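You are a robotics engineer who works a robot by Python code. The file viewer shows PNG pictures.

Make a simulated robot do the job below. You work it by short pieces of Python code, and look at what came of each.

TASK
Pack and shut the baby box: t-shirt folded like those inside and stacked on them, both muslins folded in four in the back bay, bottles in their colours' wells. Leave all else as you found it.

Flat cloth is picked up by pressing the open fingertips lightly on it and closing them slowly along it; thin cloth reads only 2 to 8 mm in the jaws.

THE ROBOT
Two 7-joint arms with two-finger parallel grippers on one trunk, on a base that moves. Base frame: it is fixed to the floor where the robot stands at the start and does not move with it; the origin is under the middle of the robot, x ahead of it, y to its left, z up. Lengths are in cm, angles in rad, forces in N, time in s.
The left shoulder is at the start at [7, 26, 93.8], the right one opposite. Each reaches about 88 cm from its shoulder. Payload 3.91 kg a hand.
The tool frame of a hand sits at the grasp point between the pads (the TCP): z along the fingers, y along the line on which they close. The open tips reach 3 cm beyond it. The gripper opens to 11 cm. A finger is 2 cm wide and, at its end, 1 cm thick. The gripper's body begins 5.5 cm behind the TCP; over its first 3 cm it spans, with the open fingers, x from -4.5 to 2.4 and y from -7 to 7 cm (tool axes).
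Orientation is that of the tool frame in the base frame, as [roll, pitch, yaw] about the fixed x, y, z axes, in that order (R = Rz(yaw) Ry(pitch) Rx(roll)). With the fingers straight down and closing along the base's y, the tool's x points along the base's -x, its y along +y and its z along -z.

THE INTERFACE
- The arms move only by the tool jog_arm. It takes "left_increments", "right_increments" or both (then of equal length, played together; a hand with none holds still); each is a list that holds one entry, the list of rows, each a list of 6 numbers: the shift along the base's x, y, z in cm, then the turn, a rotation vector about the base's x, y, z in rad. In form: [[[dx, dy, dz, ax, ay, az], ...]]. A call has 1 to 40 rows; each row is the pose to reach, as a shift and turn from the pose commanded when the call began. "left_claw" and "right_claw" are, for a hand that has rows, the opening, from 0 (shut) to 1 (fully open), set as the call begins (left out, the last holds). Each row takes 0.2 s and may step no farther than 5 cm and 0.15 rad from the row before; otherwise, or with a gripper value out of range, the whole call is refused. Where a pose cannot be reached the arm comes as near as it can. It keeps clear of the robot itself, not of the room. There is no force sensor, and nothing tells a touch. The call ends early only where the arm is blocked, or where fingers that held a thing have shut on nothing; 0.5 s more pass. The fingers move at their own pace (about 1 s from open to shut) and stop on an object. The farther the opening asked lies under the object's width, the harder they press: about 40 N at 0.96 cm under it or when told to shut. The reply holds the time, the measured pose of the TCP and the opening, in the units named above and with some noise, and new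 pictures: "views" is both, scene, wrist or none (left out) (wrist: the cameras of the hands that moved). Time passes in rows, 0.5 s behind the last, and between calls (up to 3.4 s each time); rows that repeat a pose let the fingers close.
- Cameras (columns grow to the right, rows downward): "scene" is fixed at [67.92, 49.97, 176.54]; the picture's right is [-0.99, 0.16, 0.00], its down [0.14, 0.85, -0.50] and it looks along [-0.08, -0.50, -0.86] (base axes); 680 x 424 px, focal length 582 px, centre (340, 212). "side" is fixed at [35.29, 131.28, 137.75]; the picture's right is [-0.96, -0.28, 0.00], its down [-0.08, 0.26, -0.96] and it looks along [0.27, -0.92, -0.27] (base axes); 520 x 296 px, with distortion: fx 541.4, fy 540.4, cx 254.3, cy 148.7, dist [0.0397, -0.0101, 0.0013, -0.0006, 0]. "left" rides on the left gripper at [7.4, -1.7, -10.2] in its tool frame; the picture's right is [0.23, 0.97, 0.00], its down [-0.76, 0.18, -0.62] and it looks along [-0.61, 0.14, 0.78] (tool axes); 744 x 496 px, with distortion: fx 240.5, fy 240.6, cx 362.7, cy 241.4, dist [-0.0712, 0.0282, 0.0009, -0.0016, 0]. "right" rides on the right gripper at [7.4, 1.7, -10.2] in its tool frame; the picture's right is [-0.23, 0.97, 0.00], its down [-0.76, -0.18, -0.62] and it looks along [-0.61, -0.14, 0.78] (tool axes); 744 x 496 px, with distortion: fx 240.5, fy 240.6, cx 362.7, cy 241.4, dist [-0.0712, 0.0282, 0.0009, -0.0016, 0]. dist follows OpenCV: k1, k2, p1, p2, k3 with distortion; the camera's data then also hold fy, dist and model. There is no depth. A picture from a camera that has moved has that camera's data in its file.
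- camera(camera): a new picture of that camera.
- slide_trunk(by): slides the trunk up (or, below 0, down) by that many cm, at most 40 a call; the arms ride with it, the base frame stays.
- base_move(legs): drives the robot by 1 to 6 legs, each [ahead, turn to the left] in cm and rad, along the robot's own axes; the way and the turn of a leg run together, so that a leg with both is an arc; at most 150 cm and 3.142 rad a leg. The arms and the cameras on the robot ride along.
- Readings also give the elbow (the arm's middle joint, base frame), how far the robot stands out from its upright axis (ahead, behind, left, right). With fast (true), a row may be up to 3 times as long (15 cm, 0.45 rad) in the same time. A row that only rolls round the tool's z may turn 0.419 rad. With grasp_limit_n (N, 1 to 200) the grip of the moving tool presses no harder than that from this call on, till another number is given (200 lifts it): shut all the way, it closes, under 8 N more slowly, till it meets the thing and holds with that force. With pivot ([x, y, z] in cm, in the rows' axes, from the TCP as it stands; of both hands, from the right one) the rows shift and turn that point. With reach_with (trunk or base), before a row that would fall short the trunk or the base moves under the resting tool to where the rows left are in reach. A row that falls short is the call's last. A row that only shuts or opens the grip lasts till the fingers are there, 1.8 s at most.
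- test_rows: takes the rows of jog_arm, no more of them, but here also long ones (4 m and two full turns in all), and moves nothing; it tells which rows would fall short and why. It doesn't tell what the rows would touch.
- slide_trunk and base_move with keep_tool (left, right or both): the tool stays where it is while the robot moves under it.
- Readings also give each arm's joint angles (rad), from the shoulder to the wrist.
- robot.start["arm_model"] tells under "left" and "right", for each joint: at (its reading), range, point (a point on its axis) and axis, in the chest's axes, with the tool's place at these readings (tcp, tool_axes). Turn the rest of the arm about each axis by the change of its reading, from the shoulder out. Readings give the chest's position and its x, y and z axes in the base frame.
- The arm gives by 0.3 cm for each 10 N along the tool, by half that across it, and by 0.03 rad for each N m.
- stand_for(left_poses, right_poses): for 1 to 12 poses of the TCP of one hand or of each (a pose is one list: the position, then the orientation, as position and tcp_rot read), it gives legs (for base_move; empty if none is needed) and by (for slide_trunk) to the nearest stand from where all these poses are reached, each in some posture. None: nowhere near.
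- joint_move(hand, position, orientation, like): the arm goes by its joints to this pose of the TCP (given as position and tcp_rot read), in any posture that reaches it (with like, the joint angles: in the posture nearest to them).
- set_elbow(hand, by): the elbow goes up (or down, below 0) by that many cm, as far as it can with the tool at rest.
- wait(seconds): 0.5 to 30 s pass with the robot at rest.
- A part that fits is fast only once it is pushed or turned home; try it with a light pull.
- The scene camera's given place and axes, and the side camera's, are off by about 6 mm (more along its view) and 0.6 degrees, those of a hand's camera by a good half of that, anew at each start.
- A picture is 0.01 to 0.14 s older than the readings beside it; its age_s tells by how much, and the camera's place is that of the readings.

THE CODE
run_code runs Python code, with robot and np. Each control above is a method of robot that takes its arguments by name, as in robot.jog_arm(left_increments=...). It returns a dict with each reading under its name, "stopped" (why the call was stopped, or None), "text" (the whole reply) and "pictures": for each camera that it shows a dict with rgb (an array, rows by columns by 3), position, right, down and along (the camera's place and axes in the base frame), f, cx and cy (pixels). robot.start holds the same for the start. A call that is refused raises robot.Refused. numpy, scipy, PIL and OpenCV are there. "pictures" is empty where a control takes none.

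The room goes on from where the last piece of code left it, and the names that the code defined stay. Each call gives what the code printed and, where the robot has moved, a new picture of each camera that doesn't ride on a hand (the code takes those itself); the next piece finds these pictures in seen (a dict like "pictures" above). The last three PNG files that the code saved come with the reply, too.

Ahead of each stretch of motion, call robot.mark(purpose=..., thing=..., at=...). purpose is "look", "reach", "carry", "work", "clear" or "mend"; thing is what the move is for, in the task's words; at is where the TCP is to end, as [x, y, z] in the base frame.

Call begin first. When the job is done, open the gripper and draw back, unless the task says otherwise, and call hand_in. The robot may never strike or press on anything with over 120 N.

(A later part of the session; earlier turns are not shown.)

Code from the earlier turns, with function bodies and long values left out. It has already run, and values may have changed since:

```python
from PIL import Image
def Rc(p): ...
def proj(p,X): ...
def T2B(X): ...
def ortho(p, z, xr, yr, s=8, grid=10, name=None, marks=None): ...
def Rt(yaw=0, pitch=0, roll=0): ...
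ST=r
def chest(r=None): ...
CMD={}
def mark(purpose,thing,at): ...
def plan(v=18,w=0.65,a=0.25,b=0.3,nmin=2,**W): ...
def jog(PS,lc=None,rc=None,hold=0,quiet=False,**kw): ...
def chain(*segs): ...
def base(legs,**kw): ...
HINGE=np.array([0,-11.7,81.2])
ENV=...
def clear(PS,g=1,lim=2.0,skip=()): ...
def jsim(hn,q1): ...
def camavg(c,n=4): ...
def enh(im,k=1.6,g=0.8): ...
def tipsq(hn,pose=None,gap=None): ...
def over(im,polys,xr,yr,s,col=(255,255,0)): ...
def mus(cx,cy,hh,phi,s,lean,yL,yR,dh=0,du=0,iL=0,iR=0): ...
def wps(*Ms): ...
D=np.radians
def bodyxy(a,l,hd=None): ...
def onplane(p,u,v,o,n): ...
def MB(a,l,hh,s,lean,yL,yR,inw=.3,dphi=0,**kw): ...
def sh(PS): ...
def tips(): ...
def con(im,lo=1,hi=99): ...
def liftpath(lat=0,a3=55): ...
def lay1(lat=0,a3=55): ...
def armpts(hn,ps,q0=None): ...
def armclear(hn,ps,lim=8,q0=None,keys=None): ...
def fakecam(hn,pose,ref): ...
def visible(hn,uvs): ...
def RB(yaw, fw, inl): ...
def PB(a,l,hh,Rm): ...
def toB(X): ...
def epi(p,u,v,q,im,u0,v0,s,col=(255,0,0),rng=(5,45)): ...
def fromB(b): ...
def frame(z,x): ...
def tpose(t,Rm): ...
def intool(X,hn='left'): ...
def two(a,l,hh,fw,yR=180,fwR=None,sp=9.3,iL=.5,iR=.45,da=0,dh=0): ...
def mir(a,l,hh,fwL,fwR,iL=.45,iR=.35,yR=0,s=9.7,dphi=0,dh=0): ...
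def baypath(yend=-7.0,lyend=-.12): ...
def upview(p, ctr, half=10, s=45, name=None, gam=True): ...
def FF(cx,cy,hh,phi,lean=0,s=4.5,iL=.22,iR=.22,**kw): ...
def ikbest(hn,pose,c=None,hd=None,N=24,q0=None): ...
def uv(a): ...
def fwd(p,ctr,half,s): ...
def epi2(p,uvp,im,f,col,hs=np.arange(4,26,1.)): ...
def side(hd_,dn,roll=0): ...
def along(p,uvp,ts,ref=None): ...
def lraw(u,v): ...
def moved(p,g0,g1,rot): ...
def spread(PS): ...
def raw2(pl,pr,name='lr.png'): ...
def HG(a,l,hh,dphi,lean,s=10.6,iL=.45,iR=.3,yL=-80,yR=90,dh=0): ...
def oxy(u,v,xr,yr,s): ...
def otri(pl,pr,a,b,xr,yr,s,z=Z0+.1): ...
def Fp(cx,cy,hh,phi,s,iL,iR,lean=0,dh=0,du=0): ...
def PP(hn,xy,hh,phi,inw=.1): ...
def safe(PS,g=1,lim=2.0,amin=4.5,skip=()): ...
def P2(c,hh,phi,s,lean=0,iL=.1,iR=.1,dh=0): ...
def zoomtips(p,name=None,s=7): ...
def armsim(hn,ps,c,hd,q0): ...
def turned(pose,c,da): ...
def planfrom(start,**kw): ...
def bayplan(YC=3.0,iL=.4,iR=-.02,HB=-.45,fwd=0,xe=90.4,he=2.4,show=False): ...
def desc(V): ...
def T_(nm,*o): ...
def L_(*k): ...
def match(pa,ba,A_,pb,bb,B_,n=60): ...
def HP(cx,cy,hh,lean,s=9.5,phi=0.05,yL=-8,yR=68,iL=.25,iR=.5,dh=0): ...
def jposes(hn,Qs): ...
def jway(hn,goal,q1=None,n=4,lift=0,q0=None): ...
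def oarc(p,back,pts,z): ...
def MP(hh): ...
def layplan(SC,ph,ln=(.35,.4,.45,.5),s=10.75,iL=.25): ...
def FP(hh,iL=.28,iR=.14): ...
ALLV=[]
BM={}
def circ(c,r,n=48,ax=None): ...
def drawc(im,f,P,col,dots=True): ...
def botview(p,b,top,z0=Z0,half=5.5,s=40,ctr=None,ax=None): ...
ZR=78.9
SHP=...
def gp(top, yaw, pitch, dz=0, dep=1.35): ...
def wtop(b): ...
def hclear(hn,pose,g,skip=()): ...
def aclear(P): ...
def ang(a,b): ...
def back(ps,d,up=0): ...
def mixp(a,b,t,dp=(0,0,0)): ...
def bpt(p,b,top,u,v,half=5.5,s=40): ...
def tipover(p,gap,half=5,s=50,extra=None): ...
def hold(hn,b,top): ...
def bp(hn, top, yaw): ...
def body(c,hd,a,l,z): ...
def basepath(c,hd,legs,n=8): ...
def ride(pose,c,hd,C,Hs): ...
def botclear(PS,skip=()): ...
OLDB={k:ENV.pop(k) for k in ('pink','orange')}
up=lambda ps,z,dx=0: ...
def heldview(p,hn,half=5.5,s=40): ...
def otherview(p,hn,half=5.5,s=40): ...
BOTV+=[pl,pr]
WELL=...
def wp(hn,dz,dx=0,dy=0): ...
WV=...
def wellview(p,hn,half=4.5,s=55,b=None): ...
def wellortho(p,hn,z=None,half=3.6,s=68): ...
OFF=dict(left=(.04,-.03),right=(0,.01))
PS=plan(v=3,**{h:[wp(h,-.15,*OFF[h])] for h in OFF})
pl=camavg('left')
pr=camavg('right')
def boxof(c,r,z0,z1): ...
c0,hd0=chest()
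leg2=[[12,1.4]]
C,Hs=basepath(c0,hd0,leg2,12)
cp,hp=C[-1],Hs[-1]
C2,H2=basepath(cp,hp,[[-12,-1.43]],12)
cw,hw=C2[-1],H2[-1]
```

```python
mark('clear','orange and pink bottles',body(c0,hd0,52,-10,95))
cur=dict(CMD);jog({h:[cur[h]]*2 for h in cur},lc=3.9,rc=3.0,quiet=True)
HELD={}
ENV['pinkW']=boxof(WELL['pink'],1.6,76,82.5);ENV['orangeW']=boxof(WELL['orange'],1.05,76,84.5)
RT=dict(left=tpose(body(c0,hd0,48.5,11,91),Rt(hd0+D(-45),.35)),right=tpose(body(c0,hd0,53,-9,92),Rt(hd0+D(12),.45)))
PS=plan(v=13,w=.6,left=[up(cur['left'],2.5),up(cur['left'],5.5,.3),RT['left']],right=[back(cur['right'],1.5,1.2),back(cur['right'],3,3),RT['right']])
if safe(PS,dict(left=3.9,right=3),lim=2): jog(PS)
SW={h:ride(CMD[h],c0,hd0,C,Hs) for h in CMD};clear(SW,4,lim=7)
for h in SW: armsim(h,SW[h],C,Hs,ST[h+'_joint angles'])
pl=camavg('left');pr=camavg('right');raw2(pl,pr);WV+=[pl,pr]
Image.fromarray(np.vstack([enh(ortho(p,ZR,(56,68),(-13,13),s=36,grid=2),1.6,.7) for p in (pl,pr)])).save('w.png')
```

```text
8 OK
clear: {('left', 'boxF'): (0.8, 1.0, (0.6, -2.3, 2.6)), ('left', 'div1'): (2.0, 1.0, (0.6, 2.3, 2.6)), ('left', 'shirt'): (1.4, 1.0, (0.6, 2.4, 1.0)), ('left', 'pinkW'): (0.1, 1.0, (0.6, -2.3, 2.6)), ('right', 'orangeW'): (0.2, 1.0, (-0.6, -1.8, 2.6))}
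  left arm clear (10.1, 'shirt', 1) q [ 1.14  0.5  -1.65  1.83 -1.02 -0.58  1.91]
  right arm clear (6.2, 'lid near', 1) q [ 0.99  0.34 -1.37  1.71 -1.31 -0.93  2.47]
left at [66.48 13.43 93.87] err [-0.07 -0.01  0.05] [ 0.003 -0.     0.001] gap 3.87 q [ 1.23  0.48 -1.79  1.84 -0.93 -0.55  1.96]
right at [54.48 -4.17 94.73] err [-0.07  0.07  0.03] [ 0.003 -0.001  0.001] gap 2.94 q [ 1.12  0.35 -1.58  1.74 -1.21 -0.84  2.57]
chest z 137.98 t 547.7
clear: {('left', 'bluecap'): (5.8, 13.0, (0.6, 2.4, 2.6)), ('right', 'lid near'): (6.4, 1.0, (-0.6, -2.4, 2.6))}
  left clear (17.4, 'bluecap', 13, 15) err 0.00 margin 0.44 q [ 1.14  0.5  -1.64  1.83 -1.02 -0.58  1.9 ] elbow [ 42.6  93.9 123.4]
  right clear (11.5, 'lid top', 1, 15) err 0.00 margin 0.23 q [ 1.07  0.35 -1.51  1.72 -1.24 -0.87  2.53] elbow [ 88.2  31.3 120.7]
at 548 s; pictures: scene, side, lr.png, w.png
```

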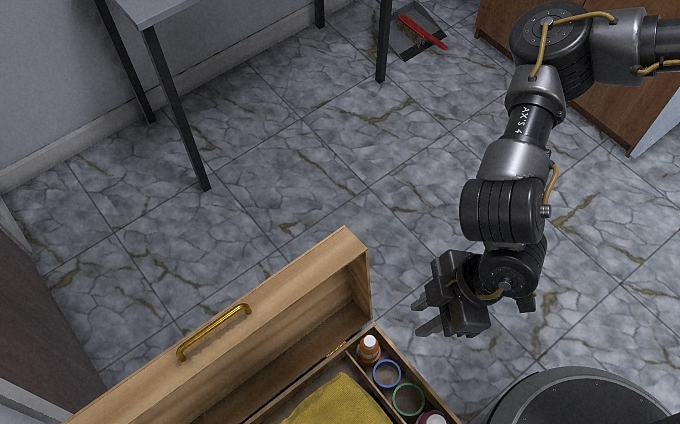

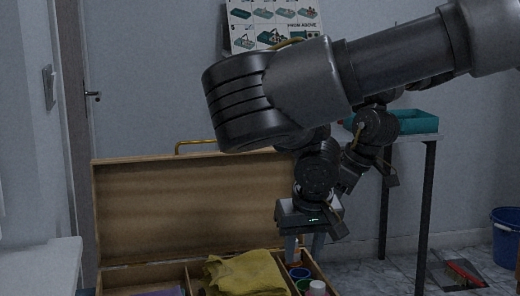

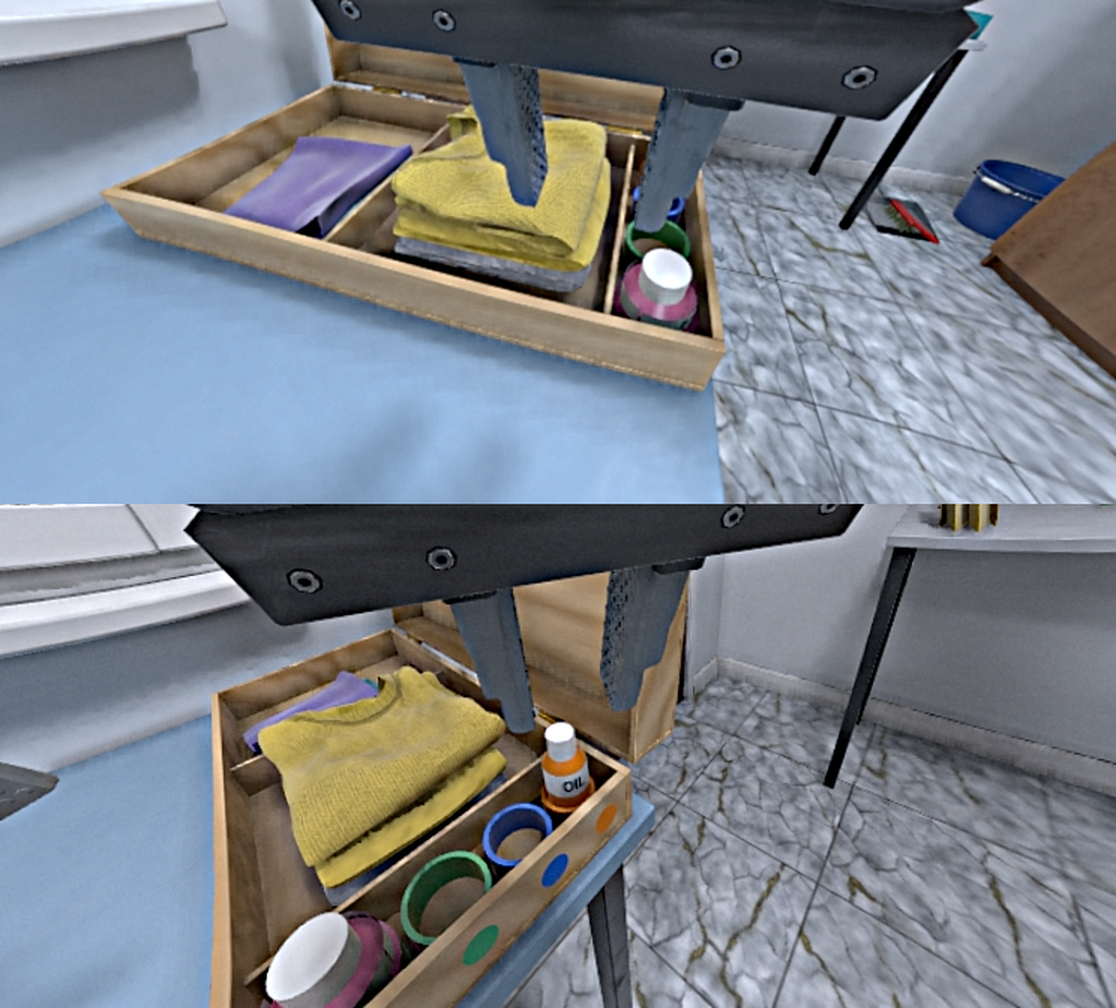

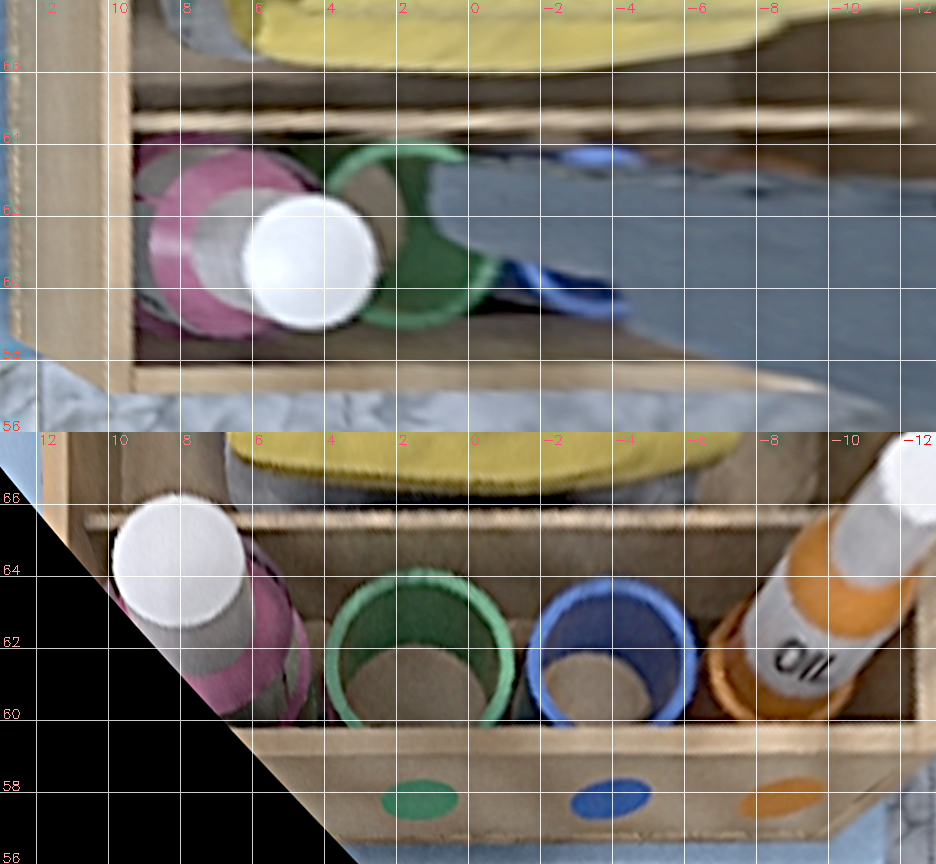

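```python
tg=np.array([40,98,80.]);c=[]
for n,p in ALLV+[('BV%d'%i,p) for i,p in enumerate(BOTV)]+[('WV%d'%i,p) for i,p in enumerate(WV)]:
    u=proj(p,T2B(tg))[0];cc=(T2B(tg)-np.array(p['position']))@Rc(p).T
    if 15<u[0]<730 and 15<u[1]<480 and (u[1]<250 or abs(u[0]-365)>230) and np.hypot(cc[0],cc[1])<2.2*cc[2]: c.append((n,p))
print([n for n,p in c])
ims=[]
for n,p in c[:6]:
    im=np.ascontiguousarray(upview(p,tg,45,3.6)[0]);f=fwd(p,tg,45,3.6);drawc(im,f,[[42,96,z] for z in range(0,130,5)],(255,0,0));ims.append(im)
while len(ims)<6: ims.append(np.zeros_like(ims[0]))
Image.fromarray(np.vstack([np.hstack(ims[:3]),np.hstack(ims[3:6])])).save('f.png')
```

```text
['PU01', 'pr2']
at 548 s; pictures: f.png
```

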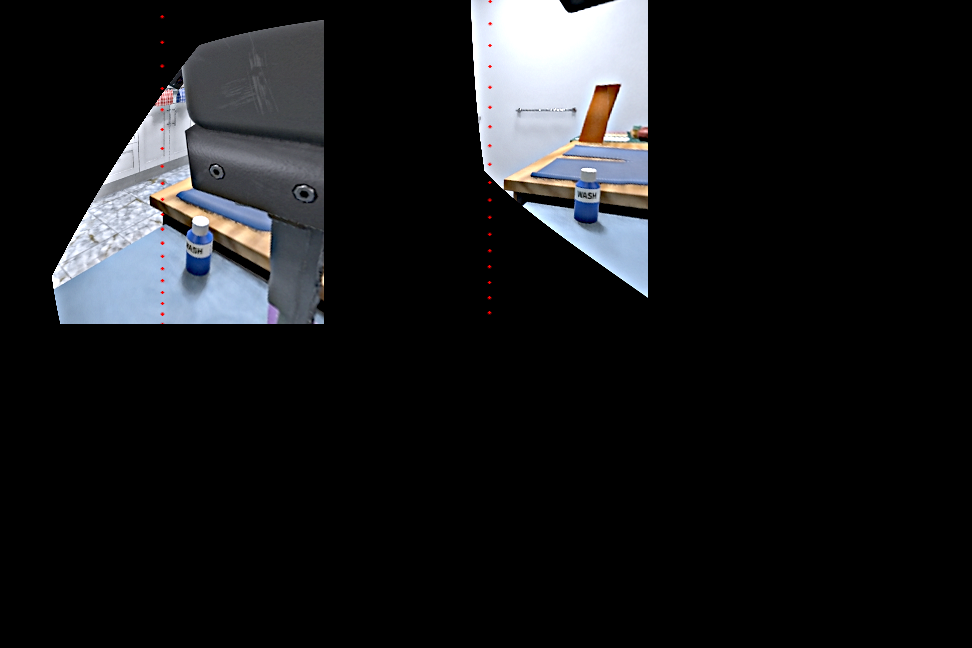

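```python
mark('reach','green and blue bottles',BM['green']+[0,0,1.3])
base(leg2);HD=chest()[1];print(chest(),tips())
pl=camavg('left');pr=camavg('right');raw2(pl,pr);BOTV+=[pl,pr]
Image.fromarray(np.vstack([np.hstack([botview(p,b,BM[b]) for p in ps]) for b,ps in (('blue',(pl,pr)),('green',(pr,BOTV[2])))])).save('b.png')
```

```text
left T[66.9 75.5 93.9] rot[-3.14  0.35 -2.8 ] gap 3.87
right T[82.5 60.9 94.7] rot[ 3.14  0.45 -1.8 ] gap 2.94
base T[35. 38.] hd 0.628 chest z 138.0 t 552.0 | stopped: None
qL [1.234, 0.483, -1.791, 1.845, -0.935, -0.548, 1.963] qR [1.117, 0.349, -1.576, 1.74, -1.211, -0.845, 2.569]
(array([ 35.27153515,  37.99064237, 137.98      ]), 0.6279999999999999) [array([67.9370148, 75.3821941, 91.0488087]), array([83.34992212, 61.82696057, 92.02735857])]
at 552 s; pictures: scene, side, lr.png, b.png
```

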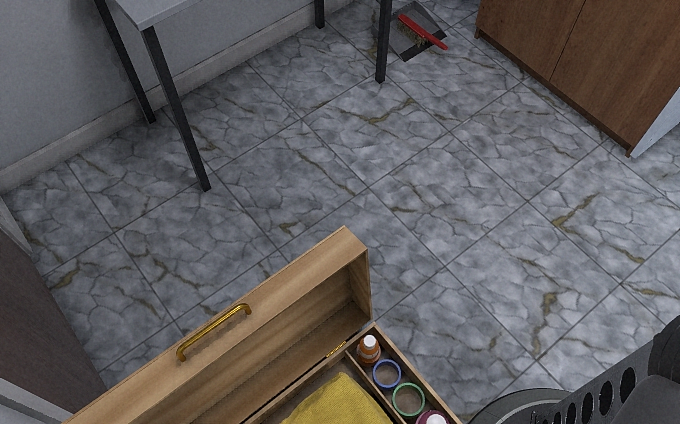

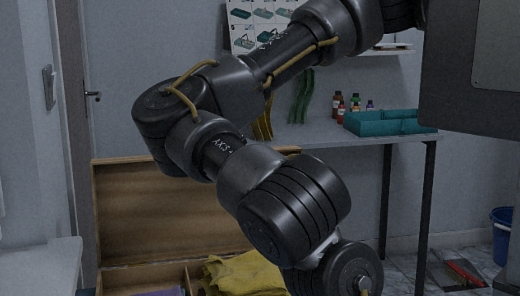

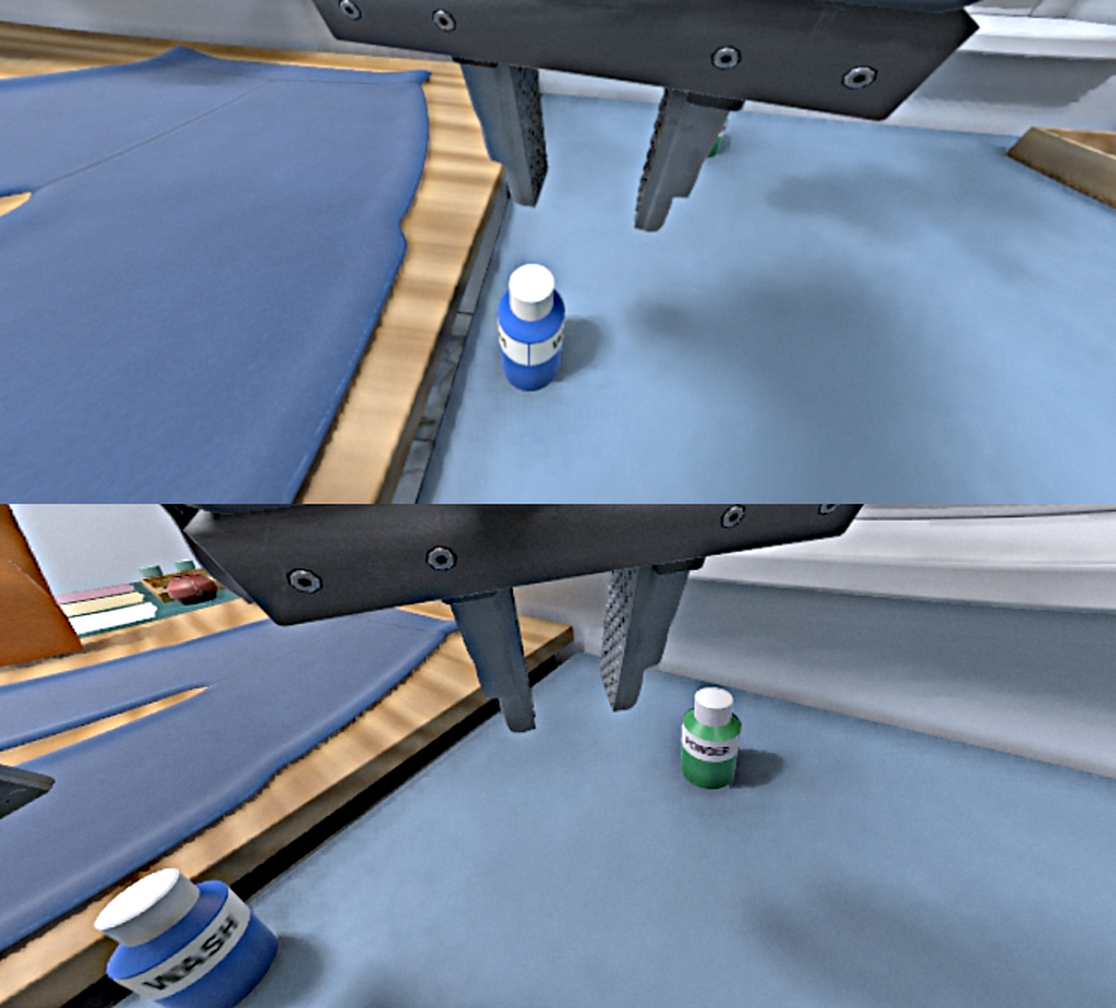

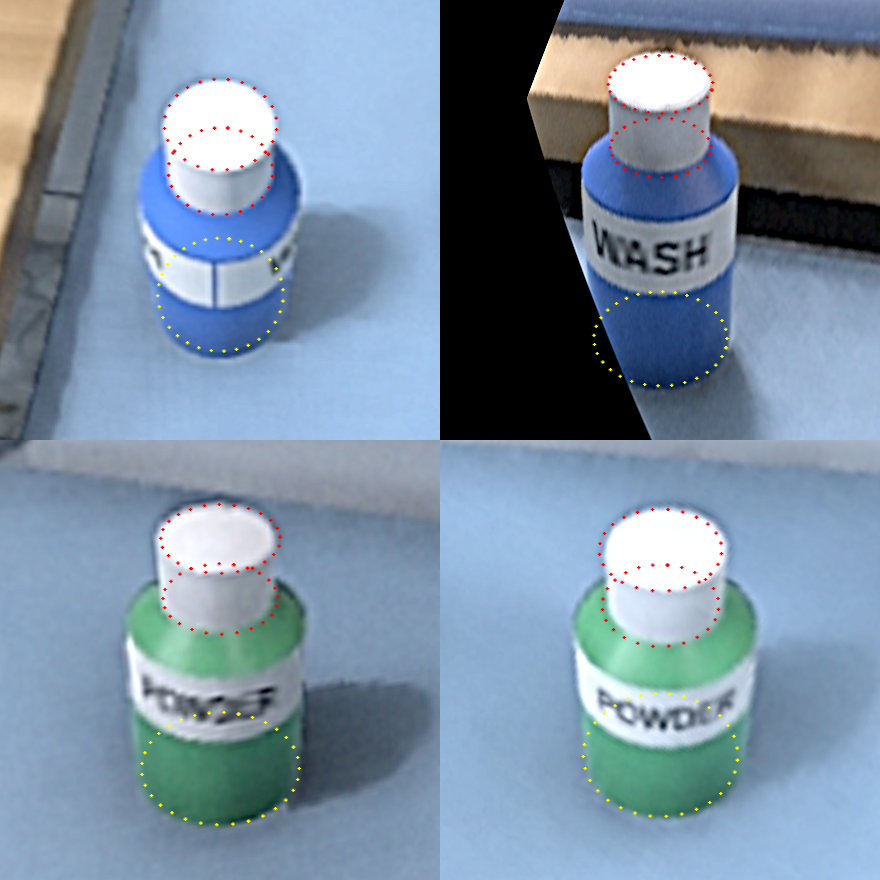

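```python
BM['blue']=np.array([68.62,77.8,84.3]);SHP['blue'].update(H=8.25,r=1.84,hc=1.7);BM['green']=np.array([97.56,59.85,83.58]);SHP['green'].update(H=7.5,r=2.15,hc=1.7)
hp=HD
GO=dict(left=gp(BM['blue'],np.degrees(hp)-42,.35,dep=1.25),right=gp(BM['green'],np.degrees(hp)+8,.45,dep=1.2))
PRE={h:back(GO[h],3.2,.6) for h in GO}
for k in ('blue','bluecap','green'): OLDB[k]=ENV.pop(k)
PS=chain(dict(v=12,b=.15,left=[PRE['left']],right=[mixp(CMD['right'],PRE['right'],.6,(0,0,1)),PRE['right']]),dict(v=6,a=.05,left=[GO['left']],right=[GO['right']]))
PS={}
PS=plan(v=10,b=.45,left=[back(GO['left'],5,1),PRE['left'],GO['left']],right=[mixp(CMD['right'],PRE['right'],.6,(0,0,1)),PRE['right'],GO['right']])
if safe(PS,5,lim=3):
    jog(PS,lc=4.8,rc=5.2)
    pl=camavg('left');pr=camavg('right')
    Image.fromarray(np.vstack([np.hstack([tipover(pl,ST['left_finger_gap'],s=44),tipover(pr,ST['right_finger_gap'],s=44)]),np.hstack([botview(pl,'blue',BM['blue']),botview(pr,'green',BM['green'])])])).save('b.png')
```

```text
16 OK
clear: {}
  left arm clear (14.4, 'table2', 16) q [ 0.95  0.49 -1.57  1.58 -0.84 -0.59  1.61]
  right arm clear (8.4, 'sill', 16) q [ 0.92  0.42 -1.39  1.18 -0.71 -0.65  1.77]
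left at [67.81 77.82 85.87] err [-0.01 -0.07  0.  ] [ 0.     0.004 -0.003] gap 4.77 q [ 1.1   0.46 -1.83  1.59 -0.72 -0.52  1.74]
right at [96.79 59.14 85.08] err [-0.04 -0.01 -0.  ] [ 0.004 -0.002  0.004] gap 5.15 q [ 1.03  0.42 -1.63  1.2  -0.67 -0.56  1.95]
chest z 137.95 t 555.5
at 556 s; pictures: scene, side, b.png
```

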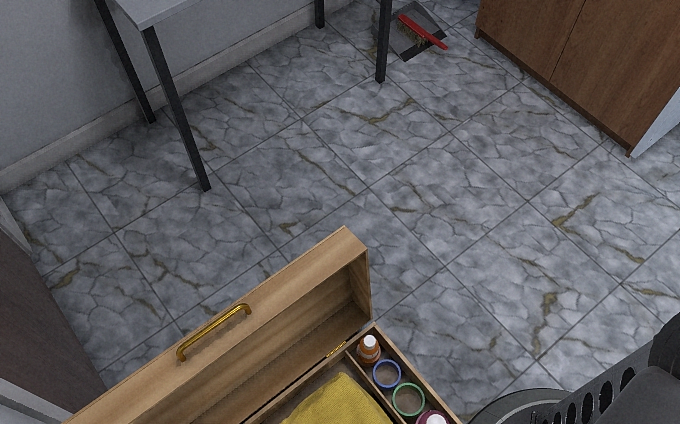

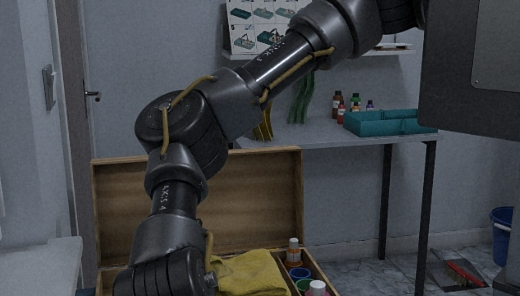

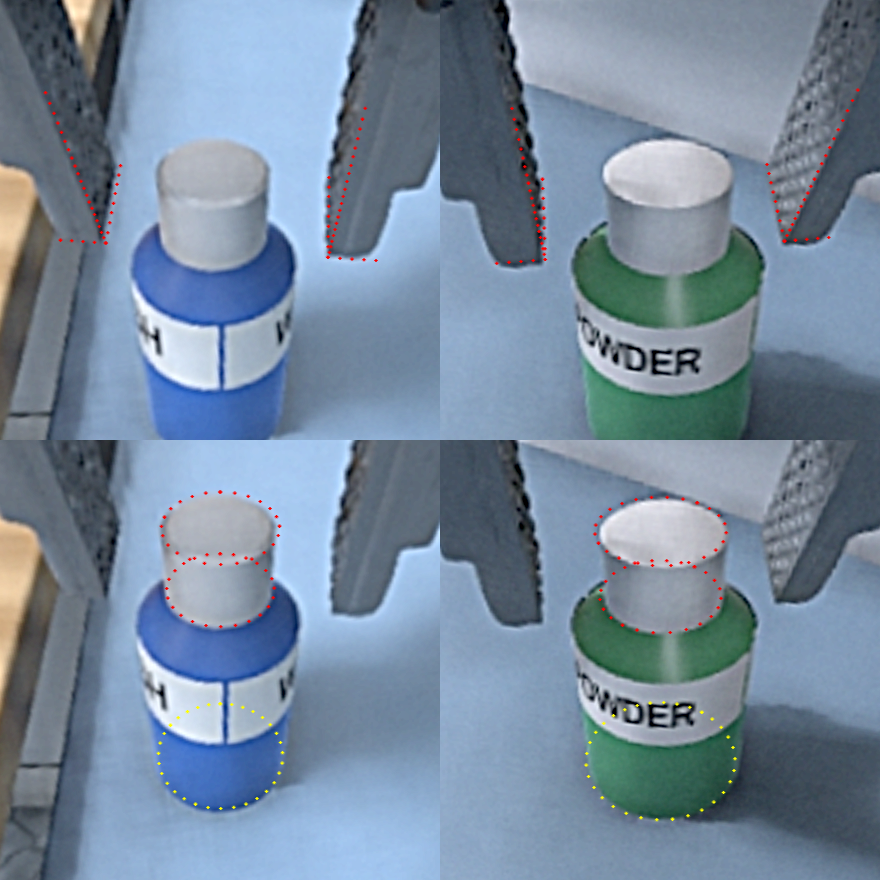

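```python
jog({h:[GO[h]]*3 for h in GO},lc=0,rc=0,grasp_limit_n=25)
hold('left','blue',BM['blue']+[-.03,0,-.03]);hold('right','green',BM['green'])
c0,hd0=chest();leg3=[[-12,-.815-hd0]];C,Hs=basepath(c0,hd0,leg3,16);print(C[-1],Hs[-1])
CA=dict(left=bp('left',body(c0,hd0,53,7,96),np.degrees(hd0)-48),right=bp('right',body(c0,hd0,50,-11,95.3),np.degrees(hd0)+22))
PS=plan(v=15,w=.6,left=[up(CMD['left'],3),mixp(CMD['left'],CA['left'],.4,(0,0,3.5)),CA['left']],right=[up(CMD['right'],3,-.2),mixp(CMD['right'],CA['right'],.4,(0,0,3.5)),CA['right']])
print(safe(PS,3,lim=3));botclear(PS)
SW={h:ride(CA[h],c0,hd0,C,Hs) for h in CA};clear(SW,3,lim=7);botclear(SW)
YW=dict(left=-95,right=-35)
for h in SW:
    q=armsim(h,PS[h],c0,hd0,ST[h+'_joint angles']);q=armsim(h,SW[h],C,Hs,q)
    seq=planfrom({h:SW[h][-1]},**{h:[wp(h,9),wp(h,0)]})
    armsim(h,seq[h],C[-1],Hs[-1],q);clear(seq,3)
pl=camavg('left');pr=camavg('right');Image.fromarray(np.hstack([heldview(pl,'left'),heldview(pr,'right')])).save('b.png')
```

```text
left at [67.87 77.84 85.91] err [ 0.05 -0.04  0.04] [-0.001  0.004 -0.003] gap 2.24 q [ 1.1   0.46 -1.83  1.59 -0.72 -0.51  1.74]
right at [96.79 59.08 85.11] err [-0.04 -0.07  0.03] [0.004 0.001 0.005] gap 2.62 q [ 1.03  0.42 -1.63  1.2  -0.67 -0.56  1.94]
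chest z 137.95 t 557.5
{'b': 'blue', 't': array([-0.12379146,  0.        ,  1.78788203]), 'a': array([-0.33913758, -0.00149827, -0.94073559]), 'pitch': np.float64(0.3460035180551911)}
{'b': 'green', 't': array([-0.31137608,  0.        ,  1.85204141]), 'a': array([-0.43676556,  0.00323186, -0.89956957]), 'pitch': np.float64(0.4520132917894636)}
[ 24.3325277  38.9583896 137.95     ] -0.8149999999999998
10 OK
clear: {}
  left arm clear (15.0, 'table2', 1) q [ 1.25  0.38 -1.62  1.68 -1.09 -0.44  1.9 ]
  right arm clear (8.8, 'sill', 1) q [ 1.1   0.46 -1.51  1.91 -1.24 -0.82  2.43]
True
  bottle left (2.3, 'table2', 1)
  bottle right (7.5, 'sill', 3)
clear: {}
  bottle left (3.8, 'shirt', 17)
  bottle right (3.8, 'shirt', 13)
  left clear (15.0, 'table2', 1, 15) err 0.00 margin 0.38 q [ 1.25  0.38 -1.62  1.68 -1.09 -0.44  1.9 ] elbow [ 47.1  92.3 126.5]
  left clear (21.3, 'lid top', 17, 15) err 0.00 margin 0.38 q [ 1.26  0.38 -1.64  1.68 -1.08 -0.44  1.9 ] elbow [ 79.8  34.1 126.7]
  left clear (11.1, 'lid near', 8, 15) err 0.00 margin 0.39 q [ 1.08  0.05 -1.67  1.07 -0.85 -0.39  1.56] elbow [ 70.1  26.7 119.8]
clear: {}
  right clear (8.8, 'sill', 1, 15) err 0.00 margin 0.23 q [ 1.1   0.46 -1.51  1.91 -1.24 -0.82  2.43] elbow [ 89.9  28.  122. ]
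  right clear (12.8, 'lid near', 15, 15) err 0.00 margin 0.24 q [ 1.16  0.46 -1.61  1.92 -1.17 -0.8   2.46] elbow [ 22.2 -17.1 123.8]
  right clear (11.4, 'pinkW', 11, 15) err 0.00 margin 0.20 q [ 0.92  0.08 -1.56  1.31 -0.87 -0.93  2.18] elbow [ 30.8  -6.  114.9]
clear: {}
at 558 s; pictures: scene, side, b.png
```

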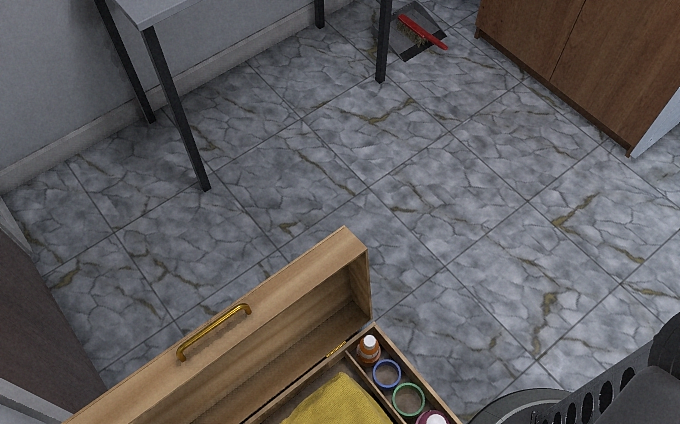

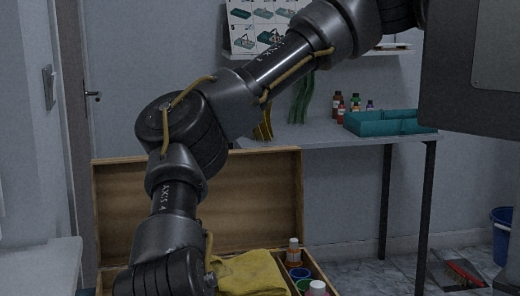

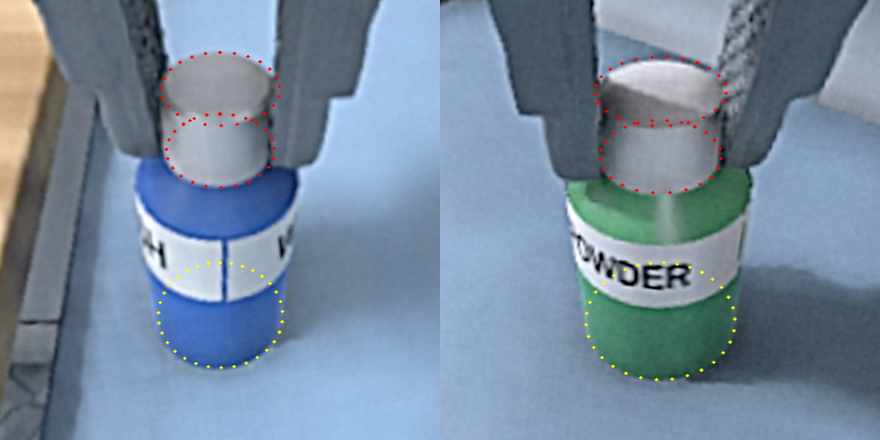

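```python
mark('carry','blue and green bottles',wp('left',0)[0])
r=jog(PS)
if not r.get('stopped') and ST['left_finger_gap']>2 and ST['right_finger_gap']>2.3:
    base(leg3);HD=chest()[1];print(chest())
pl=camavg('left');pr=camavg('right');raw2(pl,pr);WV+=[pl,pr]
Image.fromarray(np.vstack([enh(ortho(p,ZR,(56,68),(-13,13),s=36,grid=2),1.6,.7) for p in (pl,pr)])).save('w.png')
```

```text
left at [73.39 74.83 97.62] err [ 0.05 -0.05 -0.02] [-0.001 -0.003  0.004] gap 2.24 q [ 1.31  0.36 -1.73  1.69 -1.01 -0.41  1.94]
right at [81.62 57.43 96.82] err [-0.01 -0.05 -0.01] [ 0.004 -0.001  0.004] gap 2.62 q [ 1.15  0.47 -1.6   1.93 -1.18 -0.81  2.45]
chest z 138.0 t 560.0
left T[65.   5.2 97.6] rot[-3.14  0.35  1.98] gap 2.24
right T[48.6 -4.9 96.8] rot[ 3.14  0.45 -3.09] gap 2.62
base T[24.3 39. ] hd -0.828 chest z 138.0 t 564.3 | stopped: None
qL [1.314, 0.363, -1.728, 1.689, -1.014, -0.41, 1.937] qR [1.148, 0.468, -1.599, 1.927, -1.176, -0.806, 2.449]
(array([ 24.08940261,  39.00593137, 138.        ]), -0.8280000000000001)
at 564 s; pictures: scene, side, lr.png, w.png
```

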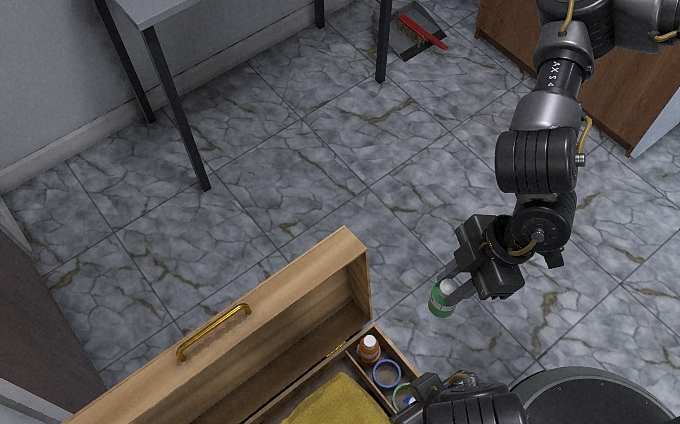

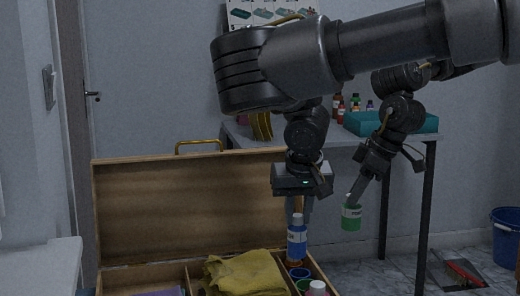

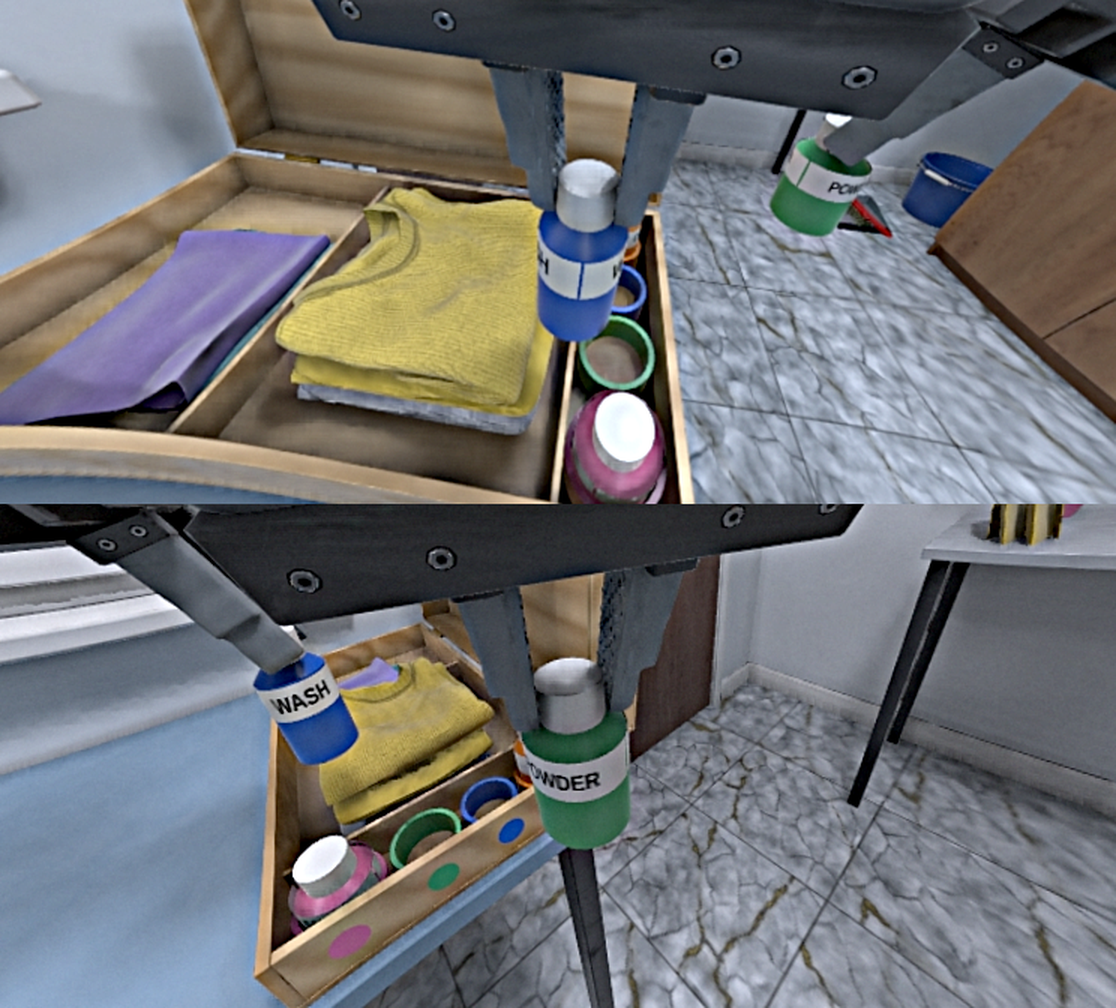

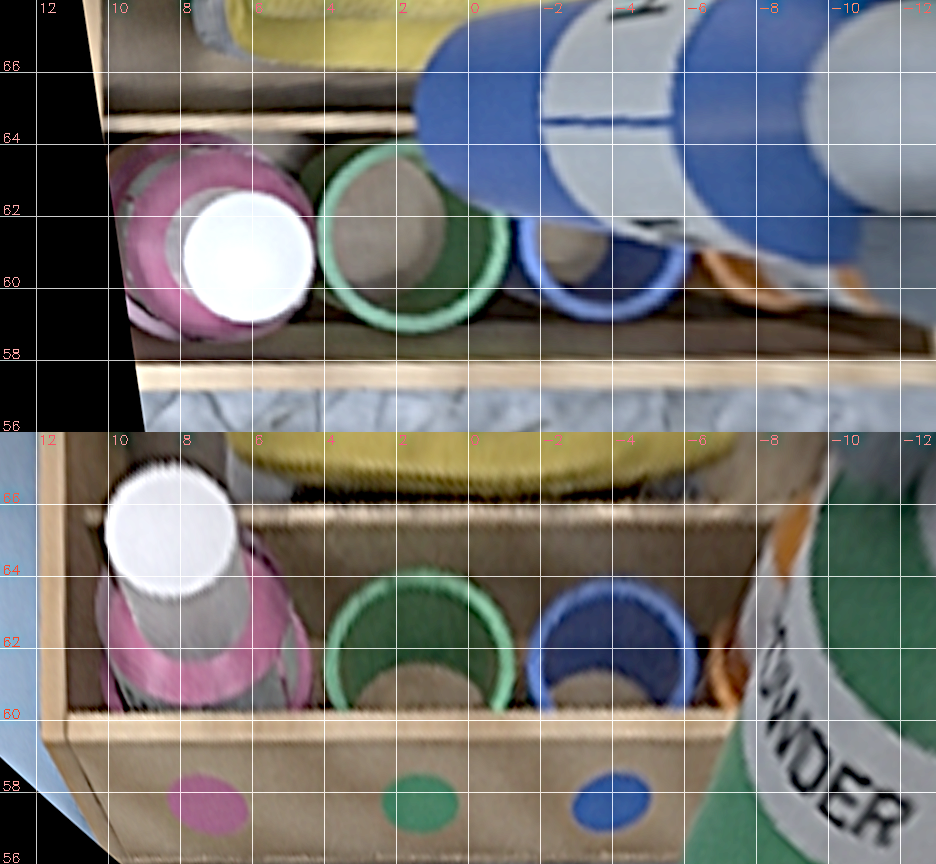

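```python
WELL['blue']=np.array([61.47,-3.87]);WELL['green']=np.array([61.56,1.38])
PS=plan(v=10,w=.5,b=.4,left=[wp('left',8,.2,.6),wp('left',5.5),wp('left',3.2)])
botclear(PS);both=dict(PS,right=[CMD['right']]*len(PS['left']));clear(both,2.5,lim=3)
if safe(PS,2.3,lim=3.5):
    jog(PS);pl=camavg('left',6);pr=camavg('right',6);WV+=[pl,pr]
    Image.fromarray(np.vstack([wellortho(pl,'left'),wellortho(pr,'left')])).save('b.png')
```

```text
bottle left (0.8, 'boxF', 9)
clear: {}
11 OK
clear: {}
  left arm clear (11.4, 'lid top', 9) q [ 1.13  0.1  -1.65  1.18 -0.92 -0.41  1.66]
left at [61.54 -3.2  89.87] err [ 0.   -0.05  0.03] [0.002 0.002 0.   ] gap 2.24 q [ 1.2   0.08 -1.78  1.2  -0.86 -0.33  1.75]
chest z 137.91 t 567.0
left bottom [61.45 -3.9  79.98] axis [ 0.002 -0.002  1.   ] well [61.47 -3.87]
left bottom [61.45 -3.9  79.98] axis [ 0.002 -0.002  1.   ] well [61.47 -3.87]
at 567 s; pictures: scene, side, b.png
```

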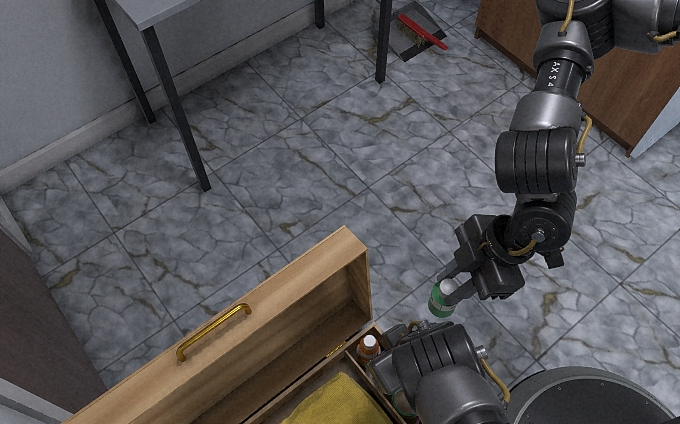

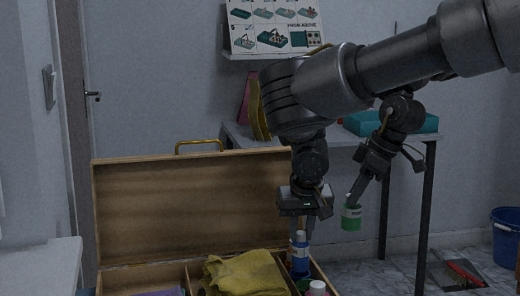

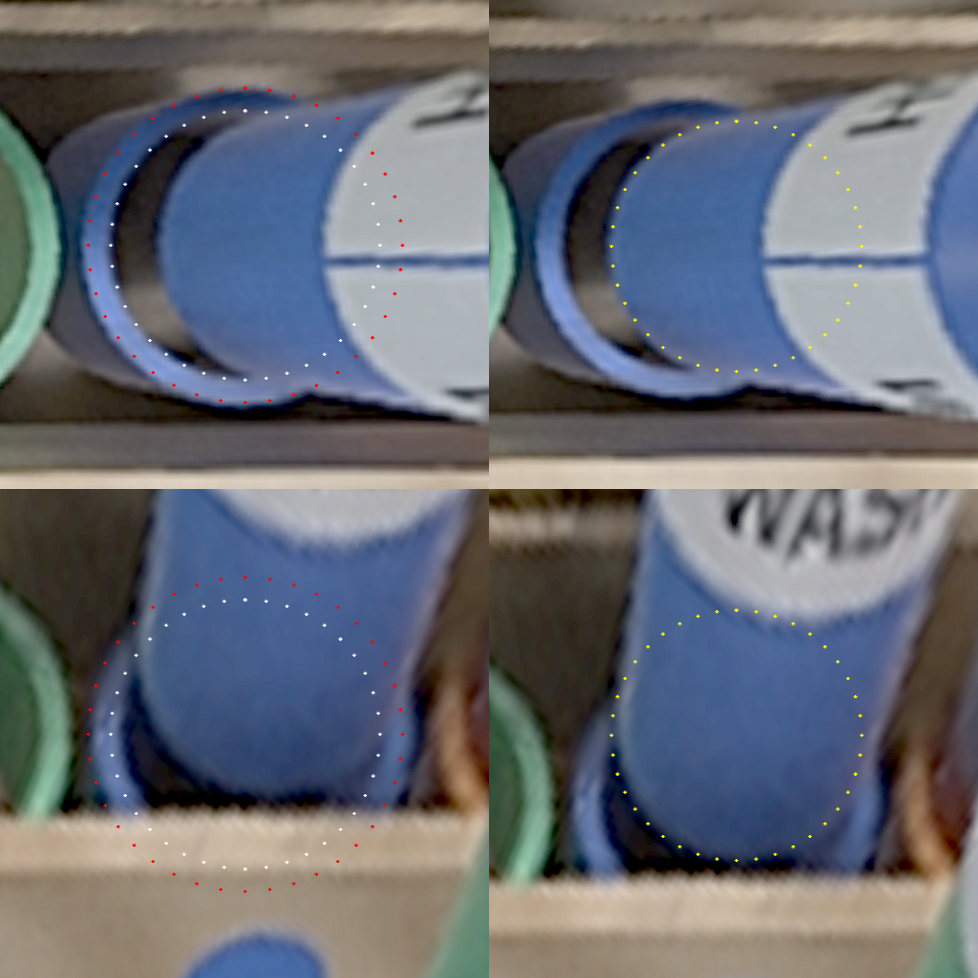

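```python
PS=plan(v=3.5,left=[wp('left',-.1,-.02,.01)])
jog(PS);pl=camavg('left');pr=camavg('right')
Image.fromarray(np.hstack([heldview(pl,'left',5.4),otherview(pr,'left',5.4)])).save('b.png')
```

```text
left at [61.53 -3.15 86.57] err [ 0.02 -0.01  0.03] [0.002 0.002 0.   ] gap 2.24 q [ 1.14  0.06 -1.81  1.1  -0.79 -0.32  1.68]
chest z 137.91 t 568.6
at 569 s; pictures: scene, side, b.png
```

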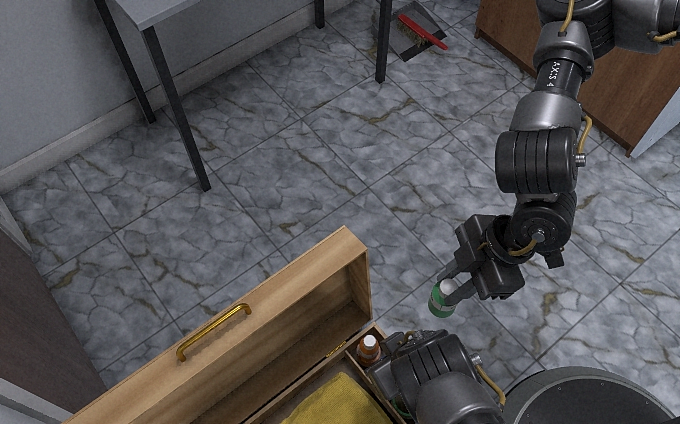

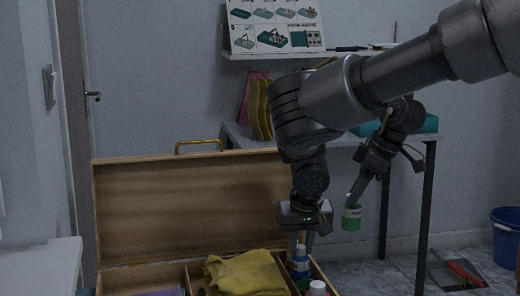

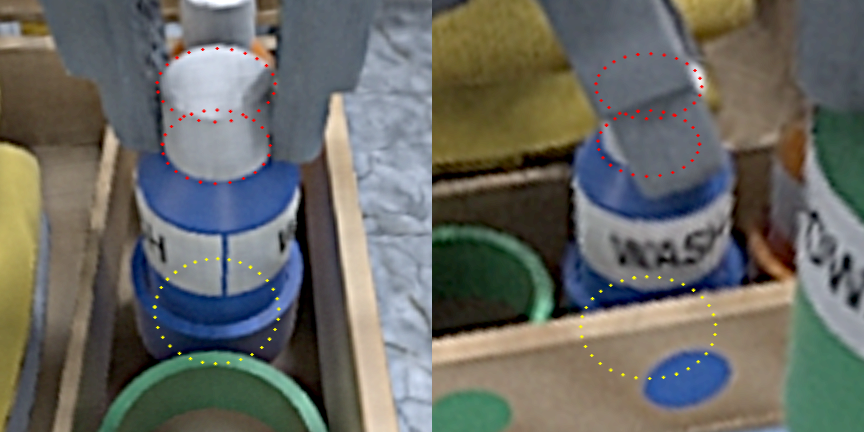

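```python
print(HINGE)
A0=np.arctan2(.99219767,-.12467473)
def barpt(a,X=81,u=26.2,w=2.5): return np.array([X,HINGE[1]+u*np.cos(a)-w*np.sin(a),HINGE[2]+u*np.sin(a)+w*np.cos(a)])
def Rh(beta,pit,side=-1):
    # hand lies in direction beta (from +Y to +z) off the bar, leaning toward -X by pit; camera on the side `side` of X
    z=-np.array([0,np.cos(beta),np.sin(beta)]);x=np.array([side,0,0.]);y=np.cross(z,x)
    z2=z*np.cos(pit)+np.array([1,0,0])*np.sin(pit);return np.c_[np.cross(y,z2),y,z2]
def hpose(a,beta,pit,side=-1,X=80,d=1.2,**k): R=Rh(beta,pit,side);return (barpt(a,X,**k)-(3-d)*R[:,2],R)
c0,hd0=chest()
for side in (-1,1):
  for pit in (0,.3,.55):
    out=[]
    for a,bs in ((A0,(50,70,90)),(D(50),(40,60)),(0,(20,35,50))):
        out.append([ikbest('left',hpose(a,D(b),pit,side),c0,hd0,N=10)[0] for b in bs])
    print(side,pit,out)
```

```text
[  0.  -11.7  81.2]
-1 0 [[0.33, -1.63, -7.45], [0.35, 0.14], [0.9, 0.81, 0.59]]
-1 0.3 [[0.33, 0.15, -5.74], [0.56, 0.3], [0.86, 0.91, 0.84]]
-1 0.55 [[0.33, 0.17, -4.6], [0.68, 0.5], [0.7, 0.85, 0.84]]
1 0 [[0.43, -1.64, -7.67], [0.82, 0.49], [1.14, 1.12, 1.05]]
1 0.3 [[0.47, 0.16, -5.51], [0.72, 0.42], [1.06, 0.99, 0.92]]
1 0.55 [[0.42, 0.18, -4.77], [0.68, 0.5], [0.9, 0.97, 0.92]]
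at 569 s; pictures: none, as the robot has not moved
```

```python
ims=[upview(p,[94,4,78.5],11,22)[0] for p in (WV[0],WV[4],WV[6],pl)]
Image.fromarray(np.vstack([np.hstack(ims[:2]),np.hstack(ims[2:])])).save('b.png')
sc=camavg('scene',6);sd=camavg('side',6)
def hview(p,a=A0,half=8,s=30,**k):
    ctr=barpt(a,81,**k);im=np.ascontiguousarray(upview(p,ctr,half,s)[0]);f=fwd(p,ctr,half,s)
    drawc(im,f,[barpt(a,X,**k) for X in np.arange(76.4,85.8,.62)],(255,0,0))
    drawc(im,f,[barpt(a,X,u=23.4,w=w) for X in np.arange(72,90,1.) for w in (0,5.8)],(0,255,255));return im
Image.fromarray(np.hstack([hview(sc),hview(sd)])).save('h.png')
```

```text
at 569 s; pictures: b.png, h.png
```

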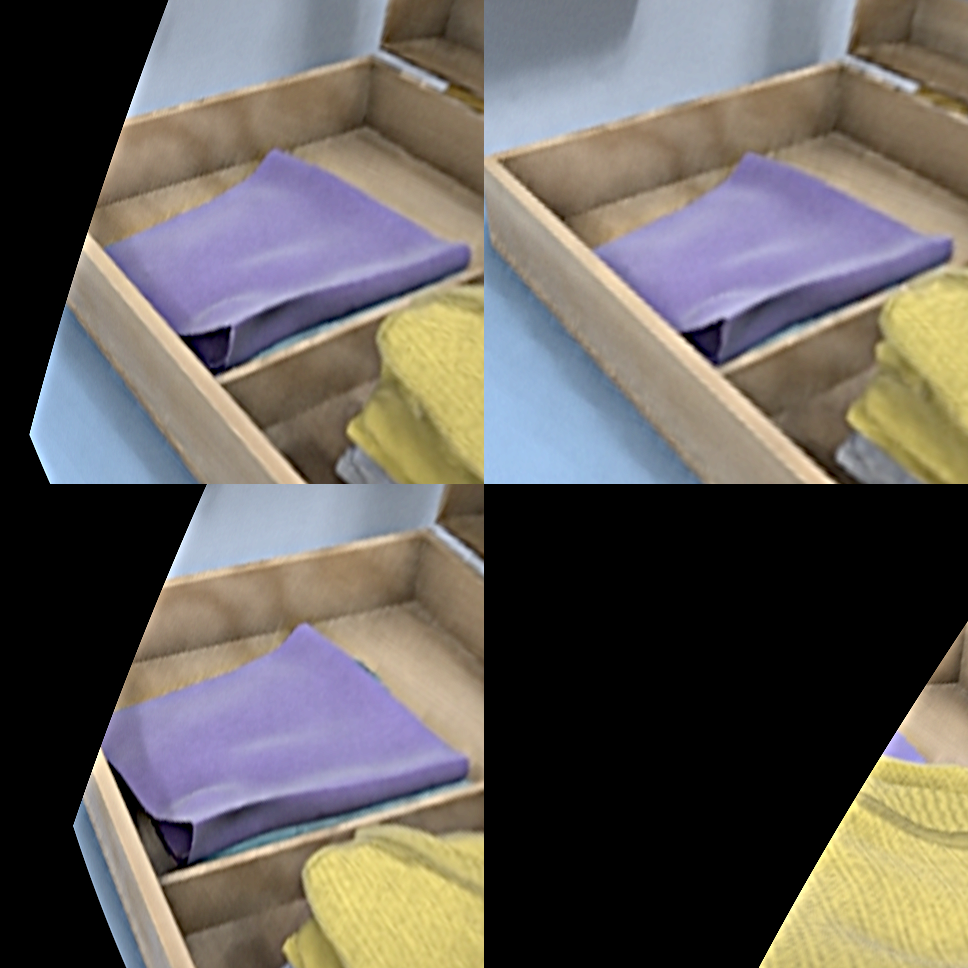

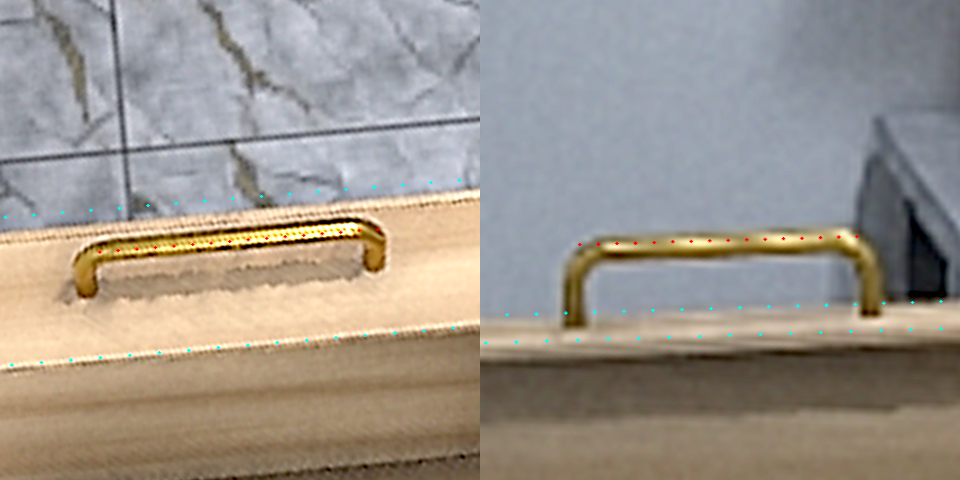

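```python
ENV['blueW']=boxof(WELL['blue'],1.2,76,85.0)
cur=dict(CMD);HB_=HELD.pop('left')
LW=tpose([82,4,99],Rh(D(75),.35,1))
PL=plan(v=15,w=.7,left=[back(cur['left'],2.2,.8),back(cur['left'],4.5,2.5),mixp(cur['left'],LW,.55,(0,3,3)),LW])['left']
PR=plan(v=10,w=.5,b=.4,right=[wp('right',9.5,-3,-1),wp('right',6.5),wp('right',3.2)])['right']
dl=8;n=max(len(PL),len(PR)+dl);PS=dict(left=PL+[PL[-1]]*(n-len(PL)),right=[cur['right']]*dl+PR+[PR[-1]]*(n-dl-len(PR)))
botclear(PS);ok=safe(PS,dict(left=3.6,right=2.6),lim=2.5);print(len(PL),len(PR),ok)
```

```text
bottle right (0.6, 'boxF', 21)
23 OK
clear: {('left', 'shirt'): (2.0, 1.0, (0.6, 2.2, 2.6)), ('left', 'blueW'): (0.5, 1.0, (-0.6, 2.2, 2.6))}
  left arm clear (10.8, 'blueW', 1) q [ 1.5   0.35 -1.87  1.46 -1.12 -0.45  0.38]
  right arm clear (13.2, 'lid near', 23) q [ 0.94  0.07 -1.47  1.36 -1.03 -0.97  2.26]
20 15 True
at 569 s; pictures: scene, side
```

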